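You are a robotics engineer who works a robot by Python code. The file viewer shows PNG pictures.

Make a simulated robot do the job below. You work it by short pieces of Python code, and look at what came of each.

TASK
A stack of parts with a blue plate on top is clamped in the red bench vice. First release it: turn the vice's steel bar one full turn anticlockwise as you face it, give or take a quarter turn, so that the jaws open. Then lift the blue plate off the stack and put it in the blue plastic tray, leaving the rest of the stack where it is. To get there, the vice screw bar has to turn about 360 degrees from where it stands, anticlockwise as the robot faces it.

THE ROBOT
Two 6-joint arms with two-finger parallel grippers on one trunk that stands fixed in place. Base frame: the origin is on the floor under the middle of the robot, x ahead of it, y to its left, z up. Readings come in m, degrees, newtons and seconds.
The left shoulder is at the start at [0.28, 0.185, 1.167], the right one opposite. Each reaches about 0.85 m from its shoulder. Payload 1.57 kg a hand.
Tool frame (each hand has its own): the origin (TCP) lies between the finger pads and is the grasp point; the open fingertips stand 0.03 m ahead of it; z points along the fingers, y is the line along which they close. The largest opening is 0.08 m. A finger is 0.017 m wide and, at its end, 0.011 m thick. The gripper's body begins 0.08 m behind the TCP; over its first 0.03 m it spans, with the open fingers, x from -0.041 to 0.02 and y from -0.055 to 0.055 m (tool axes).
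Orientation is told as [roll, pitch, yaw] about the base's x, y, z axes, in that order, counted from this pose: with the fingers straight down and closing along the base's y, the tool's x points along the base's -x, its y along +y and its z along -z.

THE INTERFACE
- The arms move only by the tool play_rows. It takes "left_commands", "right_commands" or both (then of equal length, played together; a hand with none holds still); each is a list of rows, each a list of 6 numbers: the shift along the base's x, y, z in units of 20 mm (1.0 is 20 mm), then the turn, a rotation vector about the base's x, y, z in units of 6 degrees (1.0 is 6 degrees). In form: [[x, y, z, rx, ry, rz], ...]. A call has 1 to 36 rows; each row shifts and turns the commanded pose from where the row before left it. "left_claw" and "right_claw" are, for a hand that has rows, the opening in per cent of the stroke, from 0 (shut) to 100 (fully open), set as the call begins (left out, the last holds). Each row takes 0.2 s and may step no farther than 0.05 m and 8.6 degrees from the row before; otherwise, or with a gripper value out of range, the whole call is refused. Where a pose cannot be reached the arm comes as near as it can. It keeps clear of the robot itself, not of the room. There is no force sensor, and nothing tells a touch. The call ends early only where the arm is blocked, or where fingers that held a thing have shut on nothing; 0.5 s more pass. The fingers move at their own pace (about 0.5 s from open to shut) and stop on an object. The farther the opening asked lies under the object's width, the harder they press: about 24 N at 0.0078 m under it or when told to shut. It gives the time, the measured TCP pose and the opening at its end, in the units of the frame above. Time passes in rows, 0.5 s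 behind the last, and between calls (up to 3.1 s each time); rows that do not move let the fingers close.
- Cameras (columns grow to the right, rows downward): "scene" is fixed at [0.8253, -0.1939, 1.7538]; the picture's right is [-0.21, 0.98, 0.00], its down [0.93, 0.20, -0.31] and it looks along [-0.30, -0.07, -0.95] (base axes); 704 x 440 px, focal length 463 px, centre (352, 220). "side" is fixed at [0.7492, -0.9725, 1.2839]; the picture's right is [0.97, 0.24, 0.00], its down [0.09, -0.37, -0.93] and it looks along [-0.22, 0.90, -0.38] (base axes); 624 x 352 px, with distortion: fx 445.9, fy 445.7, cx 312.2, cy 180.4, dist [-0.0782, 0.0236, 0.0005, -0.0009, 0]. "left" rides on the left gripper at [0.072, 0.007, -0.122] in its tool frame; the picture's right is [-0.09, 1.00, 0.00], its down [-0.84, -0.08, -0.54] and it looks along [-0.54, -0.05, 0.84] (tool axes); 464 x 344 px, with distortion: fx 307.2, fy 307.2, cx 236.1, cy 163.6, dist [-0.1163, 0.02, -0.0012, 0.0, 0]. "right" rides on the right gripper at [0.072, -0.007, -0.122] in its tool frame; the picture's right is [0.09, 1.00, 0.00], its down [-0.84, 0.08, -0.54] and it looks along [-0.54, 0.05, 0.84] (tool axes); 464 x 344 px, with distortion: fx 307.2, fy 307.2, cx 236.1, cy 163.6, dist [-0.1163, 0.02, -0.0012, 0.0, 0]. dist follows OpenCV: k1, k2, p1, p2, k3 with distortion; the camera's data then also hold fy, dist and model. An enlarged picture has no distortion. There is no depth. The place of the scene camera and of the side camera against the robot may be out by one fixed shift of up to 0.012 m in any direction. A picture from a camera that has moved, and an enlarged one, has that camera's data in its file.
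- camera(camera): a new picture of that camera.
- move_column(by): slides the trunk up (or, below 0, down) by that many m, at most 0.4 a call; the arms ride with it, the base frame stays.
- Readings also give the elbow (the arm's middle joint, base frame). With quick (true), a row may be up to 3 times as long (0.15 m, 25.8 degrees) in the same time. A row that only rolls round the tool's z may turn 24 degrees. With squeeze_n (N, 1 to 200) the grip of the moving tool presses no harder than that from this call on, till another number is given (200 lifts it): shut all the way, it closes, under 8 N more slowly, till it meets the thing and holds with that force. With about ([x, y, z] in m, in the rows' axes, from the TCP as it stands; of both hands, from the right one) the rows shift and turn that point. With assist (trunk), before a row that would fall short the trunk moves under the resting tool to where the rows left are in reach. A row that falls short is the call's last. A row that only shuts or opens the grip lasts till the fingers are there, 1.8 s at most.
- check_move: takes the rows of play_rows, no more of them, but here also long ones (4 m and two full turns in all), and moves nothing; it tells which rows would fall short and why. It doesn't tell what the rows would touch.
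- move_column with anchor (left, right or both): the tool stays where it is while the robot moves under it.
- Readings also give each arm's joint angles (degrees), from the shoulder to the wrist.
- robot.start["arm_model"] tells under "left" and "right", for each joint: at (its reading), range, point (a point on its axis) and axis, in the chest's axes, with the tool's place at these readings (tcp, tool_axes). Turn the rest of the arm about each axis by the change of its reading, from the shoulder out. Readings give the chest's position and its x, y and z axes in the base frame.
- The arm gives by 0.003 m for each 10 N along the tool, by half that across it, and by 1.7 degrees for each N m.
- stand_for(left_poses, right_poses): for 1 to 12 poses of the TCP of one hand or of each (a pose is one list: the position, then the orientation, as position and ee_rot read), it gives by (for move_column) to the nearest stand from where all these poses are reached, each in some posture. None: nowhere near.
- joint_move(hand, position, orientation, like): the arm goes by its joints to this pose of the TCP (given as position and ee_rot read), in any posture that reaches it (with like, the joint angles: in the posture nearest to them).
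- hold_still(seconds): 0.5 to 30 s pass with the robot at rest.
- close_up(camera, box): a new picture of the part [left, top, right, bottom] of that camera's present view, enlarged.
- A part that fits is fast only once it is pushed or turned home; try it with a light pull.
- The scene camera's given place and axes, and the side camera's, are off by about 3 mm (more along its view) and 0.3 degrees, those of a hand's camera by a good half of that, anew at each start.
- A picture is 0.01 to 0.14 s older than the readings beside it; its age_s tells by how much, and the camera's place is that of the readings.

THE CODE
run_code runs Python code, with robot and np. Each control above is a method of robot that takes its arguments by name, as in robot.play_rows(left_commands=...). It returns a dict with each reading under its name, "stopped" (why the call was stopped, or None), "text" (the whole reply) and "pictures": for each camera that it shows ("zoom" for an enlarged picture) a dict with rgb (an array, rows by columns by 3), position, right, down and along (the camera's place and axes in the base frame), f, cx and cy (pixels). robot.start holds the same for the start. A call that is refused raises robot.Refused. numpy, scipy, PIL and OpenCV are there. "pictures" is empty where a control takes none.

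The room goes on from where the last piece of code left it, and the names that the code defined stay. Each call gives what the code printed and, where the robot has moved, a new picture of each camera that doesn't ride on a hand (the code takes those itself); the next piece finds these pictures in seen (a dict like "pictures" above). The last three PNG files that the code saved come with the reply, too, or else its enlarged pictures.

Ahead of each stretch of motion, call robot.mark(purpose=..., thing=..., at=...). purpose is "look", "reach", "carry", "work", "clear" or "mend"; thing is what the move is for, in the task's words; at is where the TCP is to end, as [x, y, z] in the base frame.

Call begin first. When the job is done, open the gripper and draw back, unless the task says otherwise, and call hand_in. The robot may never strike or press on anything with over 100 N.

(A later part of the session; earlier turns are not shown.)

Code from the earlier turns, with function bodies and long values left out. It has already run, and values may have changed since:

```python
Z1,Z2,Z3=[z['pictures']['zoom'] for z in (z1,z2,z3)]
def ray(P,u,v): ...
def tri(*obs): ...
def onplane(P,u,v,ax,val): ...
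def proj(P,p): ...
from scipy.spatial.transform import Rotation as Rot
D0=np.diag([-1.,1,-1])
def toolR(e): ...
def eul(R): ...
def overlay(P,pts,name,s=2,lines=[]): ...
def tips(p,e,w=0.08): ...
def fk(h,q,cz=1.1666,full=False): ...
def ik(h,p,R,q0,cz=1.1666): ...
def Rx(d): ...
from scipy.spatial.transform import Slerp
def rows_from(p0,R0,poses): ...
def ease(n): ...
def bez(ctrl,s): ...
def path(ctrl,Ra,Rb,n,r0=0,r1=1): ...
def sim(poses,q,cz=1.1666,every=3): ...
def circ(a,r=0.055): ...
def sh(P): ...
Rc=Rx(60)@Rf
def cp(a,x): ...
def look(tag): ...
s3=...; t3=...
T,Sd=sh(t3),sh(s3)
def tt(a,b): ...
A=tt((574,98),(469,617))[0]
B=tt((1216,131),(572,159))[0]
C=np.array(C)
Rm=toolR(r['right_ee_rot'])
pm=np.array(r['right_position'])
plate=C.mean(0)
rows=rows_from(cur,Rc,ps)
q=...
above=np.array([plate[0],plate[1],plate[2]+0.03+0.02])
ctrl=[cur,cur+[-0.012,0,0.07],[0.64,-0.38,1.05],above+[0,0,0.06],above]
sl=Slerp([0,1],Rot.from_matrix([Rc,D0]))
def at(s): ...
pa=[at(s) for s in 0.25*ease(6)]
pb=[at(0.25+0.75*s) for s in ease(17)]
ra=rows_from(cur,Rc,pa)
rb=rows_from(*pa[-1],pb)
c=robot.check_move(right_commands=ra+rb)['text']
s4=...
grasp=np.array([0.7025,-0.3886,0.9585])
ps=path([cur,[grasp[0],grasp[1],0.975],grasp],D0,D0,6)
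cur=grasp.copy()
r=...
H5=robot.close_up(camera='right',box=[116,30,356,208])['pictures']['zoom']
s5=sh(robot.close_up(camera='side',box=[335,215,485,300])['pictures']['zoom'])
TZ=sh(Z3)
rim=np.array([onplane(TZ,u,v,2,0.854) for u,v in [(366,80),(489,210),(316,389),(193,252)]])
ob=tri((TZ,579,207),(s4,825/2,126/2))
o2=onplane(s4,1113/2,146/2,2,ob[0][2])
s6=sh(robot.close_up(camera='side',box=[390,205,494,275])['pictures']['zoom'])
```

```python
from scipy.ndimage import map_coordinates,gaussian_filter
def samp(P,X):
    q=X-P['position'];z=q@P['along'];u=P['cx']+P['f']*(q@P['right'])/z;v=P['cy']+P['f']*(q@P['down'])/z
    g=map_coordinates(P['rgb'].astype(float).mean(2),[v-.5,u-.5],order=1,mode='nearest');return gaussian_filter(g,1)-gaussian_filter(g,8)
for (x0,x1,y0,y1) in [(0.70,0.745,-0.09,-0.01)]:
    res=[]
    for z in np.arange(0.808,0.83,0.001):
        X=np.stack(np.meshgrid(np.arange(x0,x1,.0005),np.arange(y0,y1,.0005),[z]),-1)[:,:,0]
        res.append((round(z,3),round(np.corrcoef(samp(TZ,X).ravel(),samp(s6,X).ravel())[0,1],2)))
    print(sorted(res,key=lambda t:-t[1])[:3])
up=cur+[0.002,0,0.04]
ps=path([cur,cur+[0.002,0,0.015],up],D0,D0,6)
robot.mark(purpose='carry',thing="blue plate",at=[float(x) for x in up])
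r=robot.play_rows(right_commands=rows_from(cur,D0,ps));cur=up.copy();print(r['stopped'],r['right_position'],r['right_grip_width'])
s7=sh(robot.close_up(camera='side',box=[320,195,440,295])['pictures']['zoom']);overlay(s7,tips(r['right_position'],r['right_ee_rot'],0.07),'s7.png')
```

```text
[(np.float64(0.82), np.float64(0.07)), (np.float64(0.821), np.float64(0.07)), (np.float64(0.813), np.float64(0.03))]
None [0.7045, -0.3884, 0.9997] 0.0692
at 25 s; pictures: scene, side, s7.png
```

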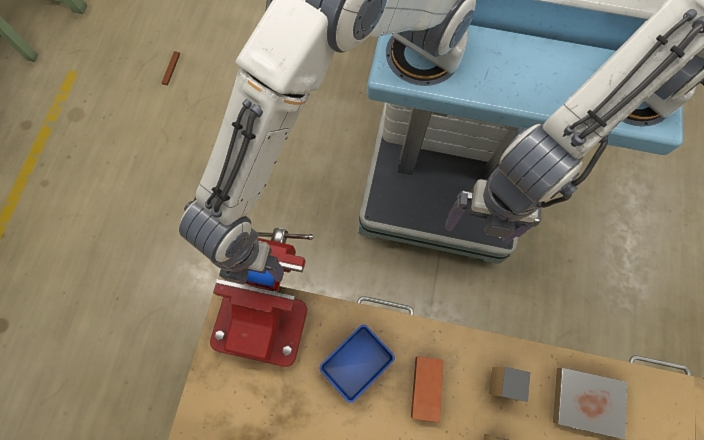

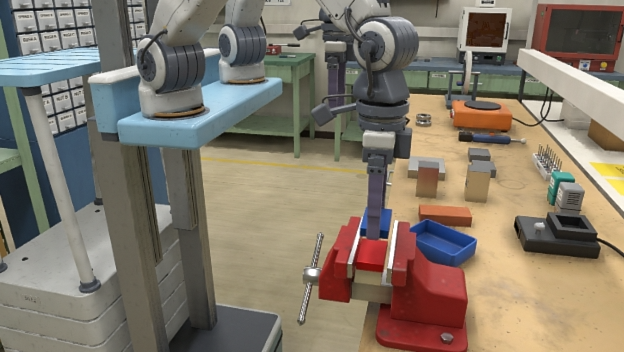

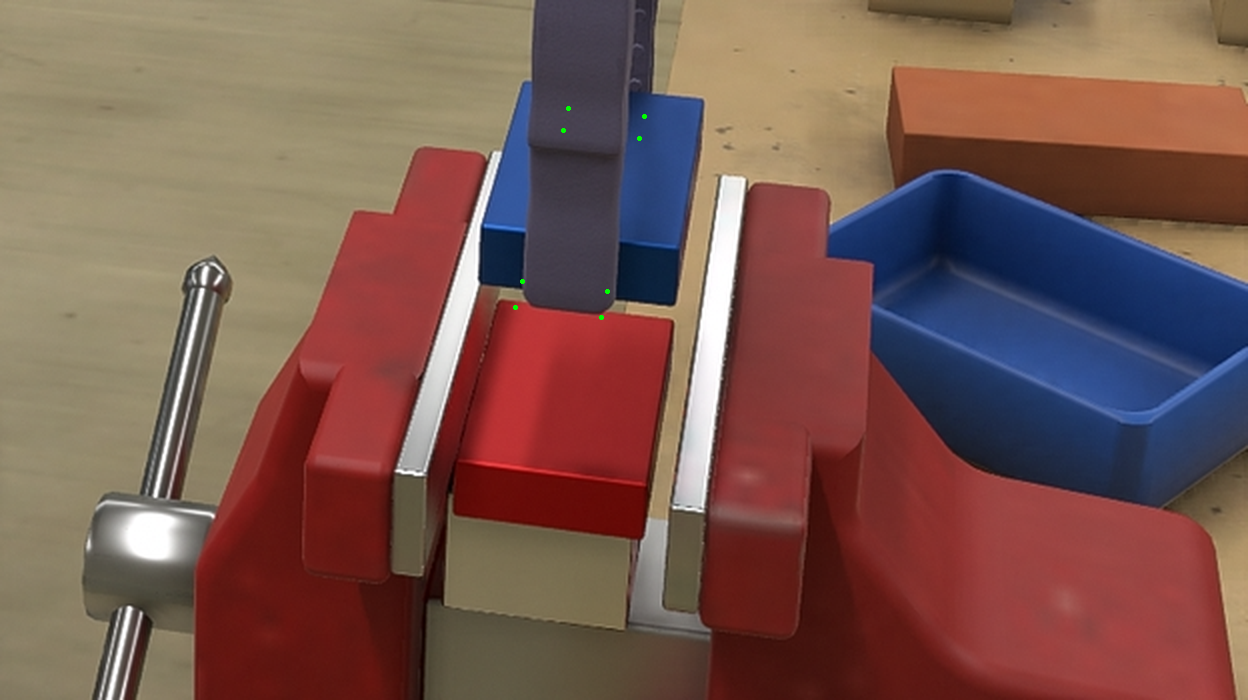

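```python
Rt=toolR([0,0,56.3])
ot=np.array([0.8122,-0.1875,0.900])
ps=path([cur,cur+[0.03,0.08,0.025],ot+[0,0,0.11],ot],D0,Rt,16,0.0,0.9)
rows=rows_from(cur,D0,ps)
q=sim(ps,r['right_joint angles'],every=2)
c=robot.check_move(right_commands=rows+[[0,0,-1.15,0,0,0]]*2)['text'];print(c)
if c.startswith('every row'):
    robot.mark(purpose='carry',thing="blue plate",at=[0.8122,-0.1875,0.855])
    r=robot.play_rows(right_commands=rows);cur=ot.copy();print(r['text'])
    H8=robot.close_up(camera='right',box=[86,10,386,232])['pictures']['zoom'];overlay(H8,list(rim)+tips(r['right_position'],r['right_ee_rot'],0.07),'h8.png')
    s8=sh(robot.close_up(camera='side',box=[385,190,505,275])['pictures']['zoom']);overlay(s8,tips(r['right_position'],r['right_ee_rot'],0.07),'s8.png')
```

```text
0 [ 0.7054 -0.3863  0.9992] [ 25.  39.   0.  95.   0.  46. -26.] 0.0
2 [ 0.713  -0.3676  1.004 ] [ 23.  38.   0.  95.   0.  47. -28.] 0.0
4 [ 0.7302 -0.331   1.0088] [ 18.  38.   0.  93.   0.  48. -32.] 0.0
6 [ 0.7557 -0.2826  1.0062] [ 12.  41.   0.  90.   0.  50. -37.] 0.0
8 [ 0.7826 -0.2358  0.9897] [  6.  45.   0.  85.   0.  50. -43.] 0.0
10 [ 0.8021 -0.2037  0.9597] [  2.  51.   0.  80.   0.  50. -51.] 0.0
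12 [ 0.8106 -0.19    0.9258] [  1.  56.   0.  77.   0.  47. -57.] 0.0
14 [ 0.8122 -0.1875  0.9031] [  0.  59.   0.  76.   0.  45. -57.] 0.0
15 [ 0.8122 -0.1875  0.9   ] [  0.  59.   0.  76.   0.  45. -57.] 0.0
every row is in reach
time: 28.1
left_position: [0.581, -0.0452, 1.0805]
left_ee_rot: [0.0, 0.0, 0.0]
left_grip_width: 0.0801
left_joint angles: [-37.3, 17.9, 0.0, 112.9, 0.0, 49.2, 37.3]
left_elbow: [0.3848, 0.1016, 1.4725]
right_position: [0.8108, -0.1862, 0.9017]
right_ee_rot: [0.1, -0.1, 56.3]
right_grip_width: 0.0692
right_joint angles: [0.3, 58.9, 0.0, 75.8, 0.1, 45.2, -56.6]
right_elbow: [0.5793, -0.1912, 1.3085]
right joints allow a turn about the tool's z of: [230.0, -110.0]
trunk travel left (down, up): [-0.762, 0.228]
chest position: [0.2805, -0.0002, 1.1665]
chest axes: [[1.0, 0.0, -0.0002], [0.0, 1.0, 0.0], [0.0002, 0.0, 1.0]]
at 28 s; pictures: scene, side, h8.png, s8.png
```

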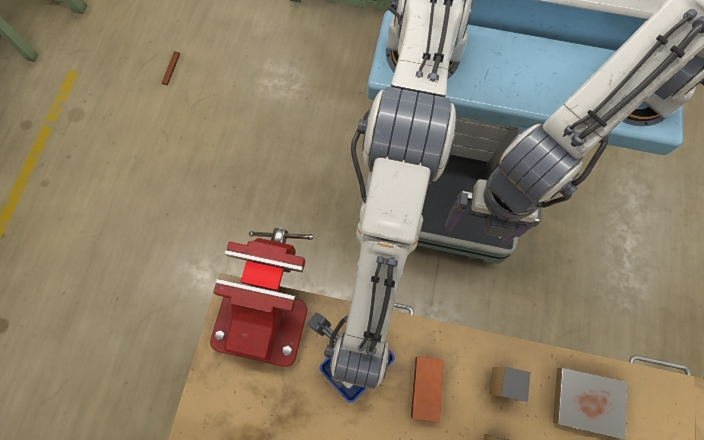

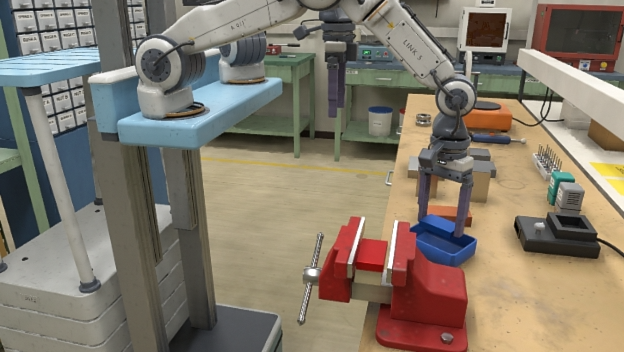

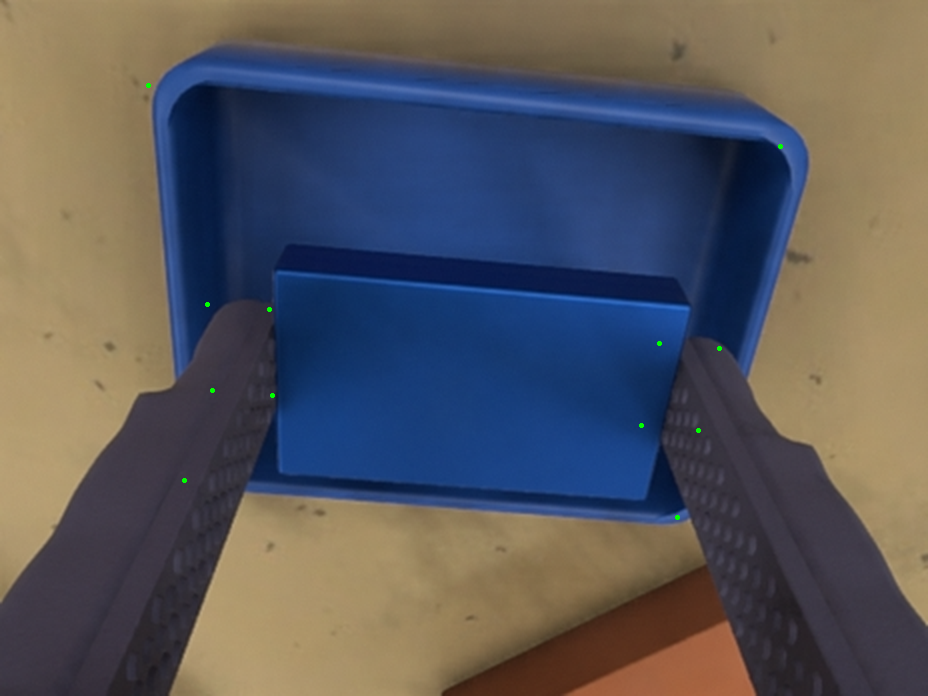

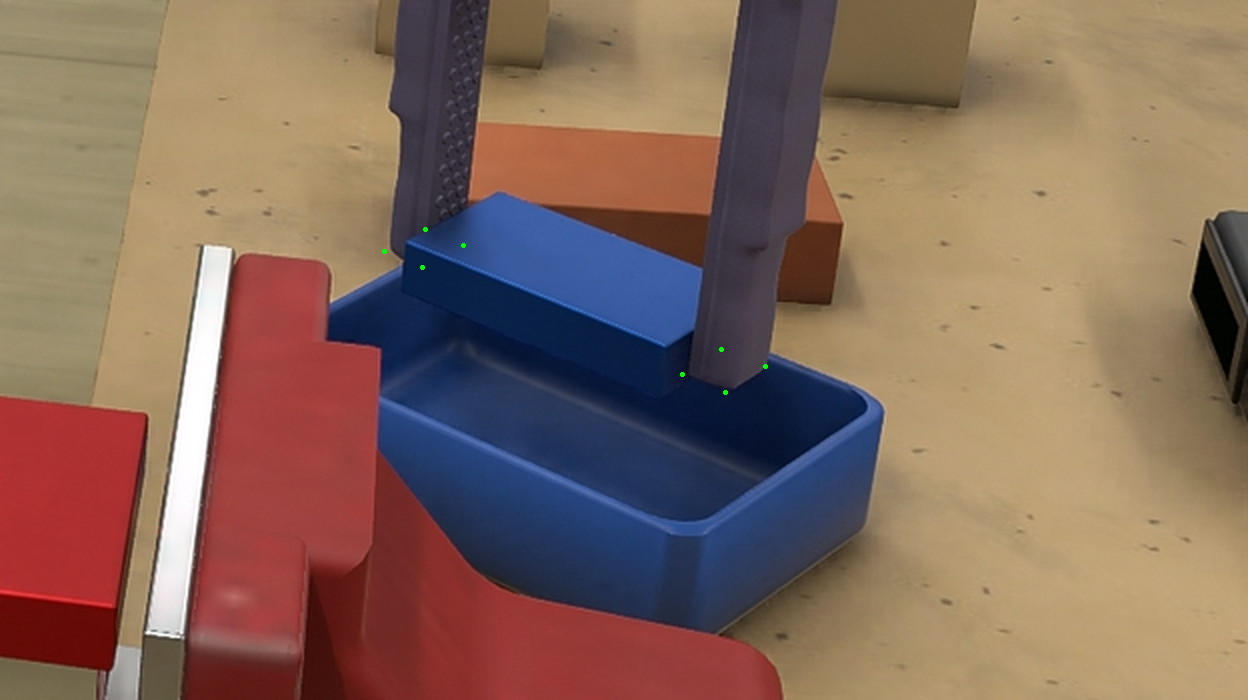

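```python
for a,b in [((678,50),(194,79)),((797,257),(437,104))]: print(tri((H8,(a[0]-15)/2,(a[1]+8)/2),(TZ,*b)))
print(tri((s8,206/2,192/2),(TZ,672,108)),tri((s8,211/2,212/2),(TZ,649,106)))
dn=np.array([0.8135,-0.1878,0.8540])
ps=path([cur,dn],Rt,Rt,8)
r=robot.play_rows(right_commands=rows_from(cur,Rt,ps));cur=dn.copy();print(r['stopped'],r['right_position'],r['right_ee_rot'],r['right_grip_width'])
H9=robot.close_up(camera='right',box=[86,10,386,232])['pictures']['zoom'];overlay(H9,[],'h9.png')
s9=sh(robot.close_up(camera='side',box=[385,190,505,275])['pictures']['zoom']);overlay(s9,[],'s9.png')
```

```text
(array([ 0.7767, -0.2538,  1.04  ]), [np.float64(0.001653009177635634), np.float64(0.0016530091776355588)])
(array([ 0.7452, -0.1539,  0.823 ]), [np.float64(0.0003515655303168198), np.float64(0.00035156553031697883)])
(array([ 0.7209, -0.0413,  0.8205]), [np.float64(0.0011755719353065612), np.float64(0.0011755719353066898)]) (array([ 0.7227, -0.0523,  0.82  ]), [np.float64(0.000767420157430465), np.float64(0.0007674201574305845)])
None [0.8131, -0.1898, 0.8563] [0.0, -0.1, 56.3] 0.0692
at 30 s; pictures: scene, side, h9.png, s9.png
```

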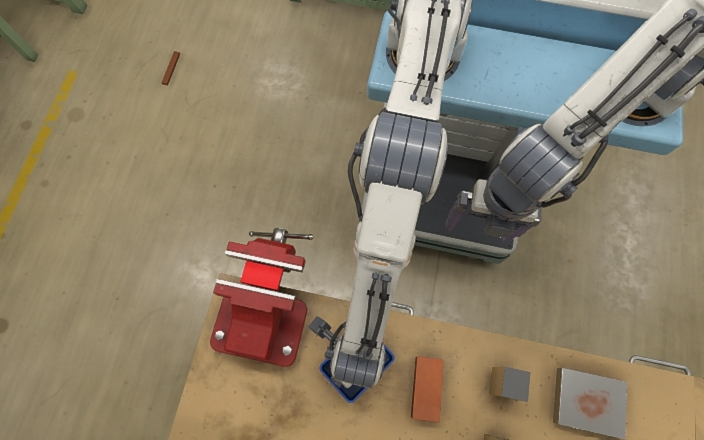

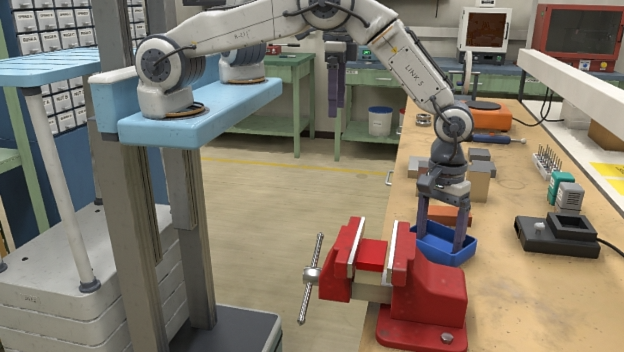

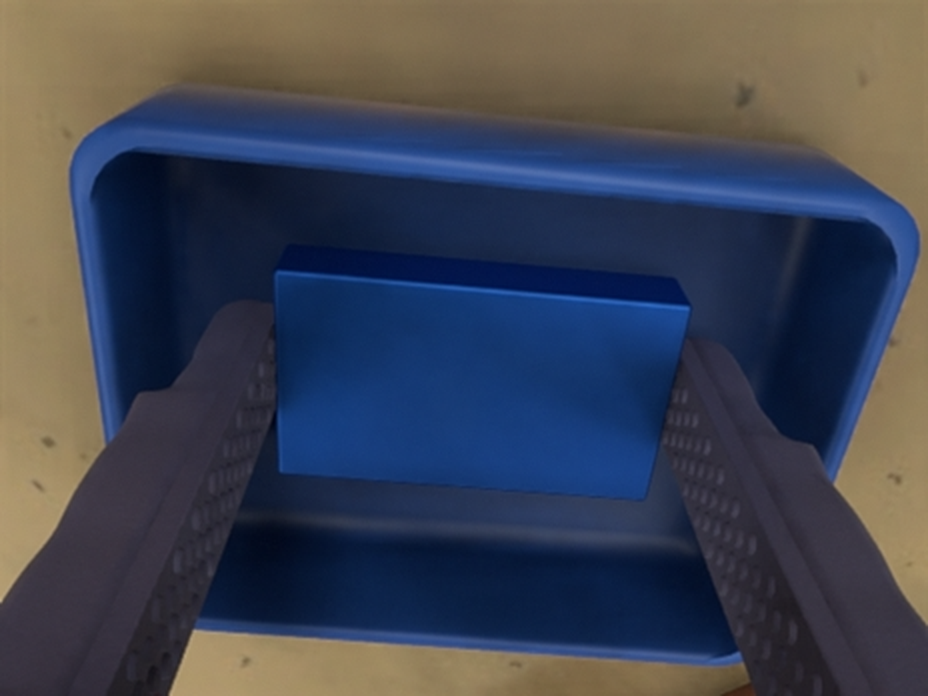

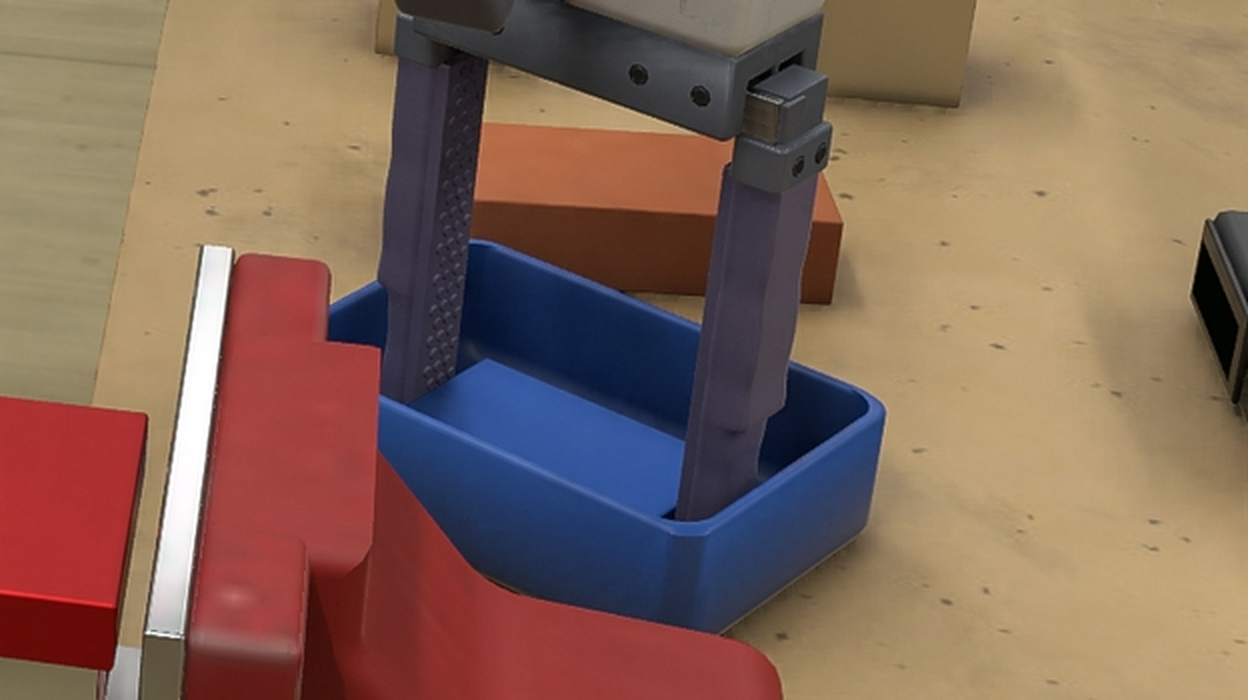

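```python
end=np.array([0.73,-0.20,1.03])
ps=path([cur,cur+[0,0,0.08],cur+[0,0,0.15],end],Rt,Rt,11)
rows=rows_from(cur,Rt,ps)
c=robot.check_move(right_commands=rows)['text'];print(c)
robot.mark(purpose='clear',thing="blue plate",at=[float(x) for x in end])
r=robot.play_rows(right_commands=[[0]*6],right_claw=97);print(r['stopped'],r['right_grip_width'])
if r['right_grip_width']>0.074 and c.startswith('every row'):
    r=robot.play_rows(right_commands=rows);cur=end.copy();print(r['text'])
f1=sh(robot.close_up(camera='scene',box=[195,220,435,415])['pictures']['zoom']);overlay(f1,[A,B]+list(rim),'f1.png')
f2=sh(robot.close_up(camera='side',box=[285,205,495,335])['pictures']['zoom']);overlay(f2,[A,B],'f2.png')
```

```text
every row is in reach
None 0.0774
time: 33.3
left_position: [0.5809, -0.0452, 1.0805]
left_ee_rot: [0.0, 0.0, 0.0]
left_grip_width: 0.0801
left_joint angles: [-37.3, 17.9, 0.0, 112.9, 0.0, 49.2, 37.3]
left_elbow: [0.3848, 0.1016, 1.4725]
right_position: [0.7295, -0.1997, 1.0312]
right_ee_rot: [-0.2, -0.1, 56.1]
right_grip_width: 0.0774
right_joint angles: [1.9, 32.9, 0.0, 99.0, 0.1, 48.0, -58.1]
right_elbow: [0.4872, -0.1917, 1.425]
right joints allow a turn about the tool's z of: [230.0, -110.0]
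trunk travel left (down, up): [-0.762, 0.228]
chest position: [0.2804, -0.0002, 1.1666]
chest axes: [[1.0, 0.0, -0.0001], [0.0, 1.0, 0.0], [0.0001, 0.0, 1.0]]
at 33 s; pictures: scene, side, f1.png, f2.png
```

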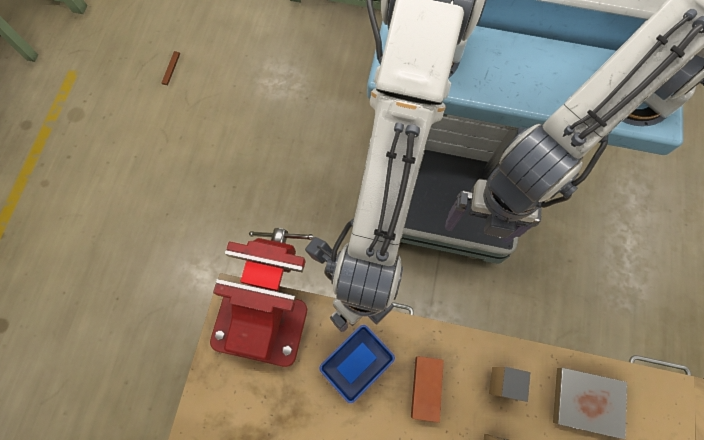

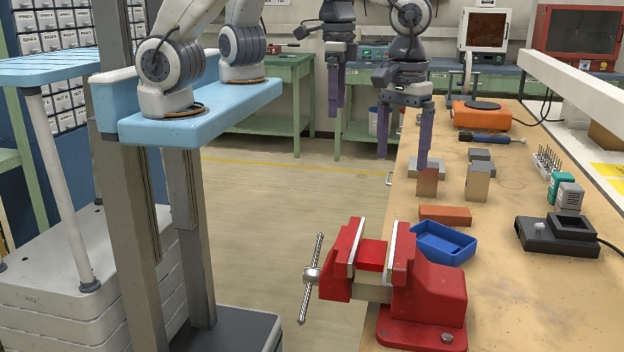

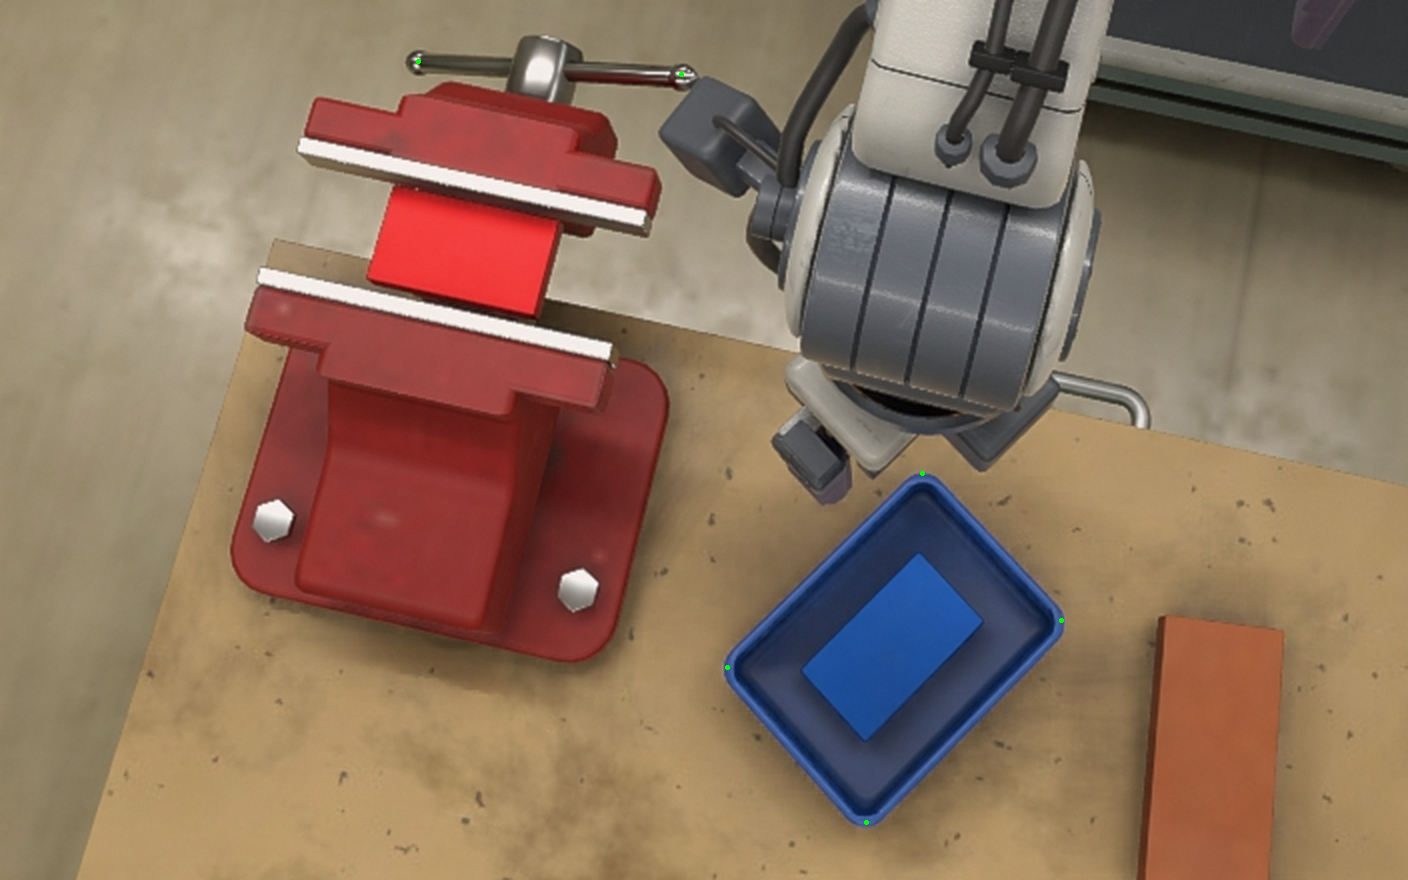

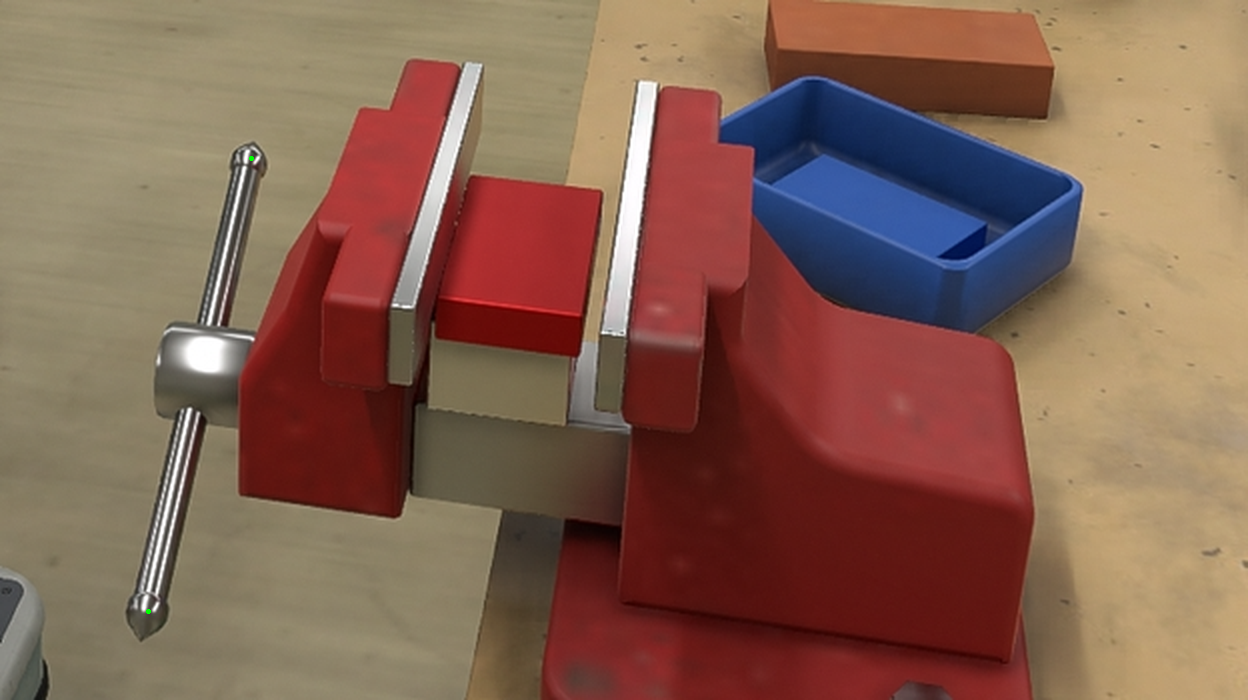

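Request:
hand_in()

```text
Handed in.
```

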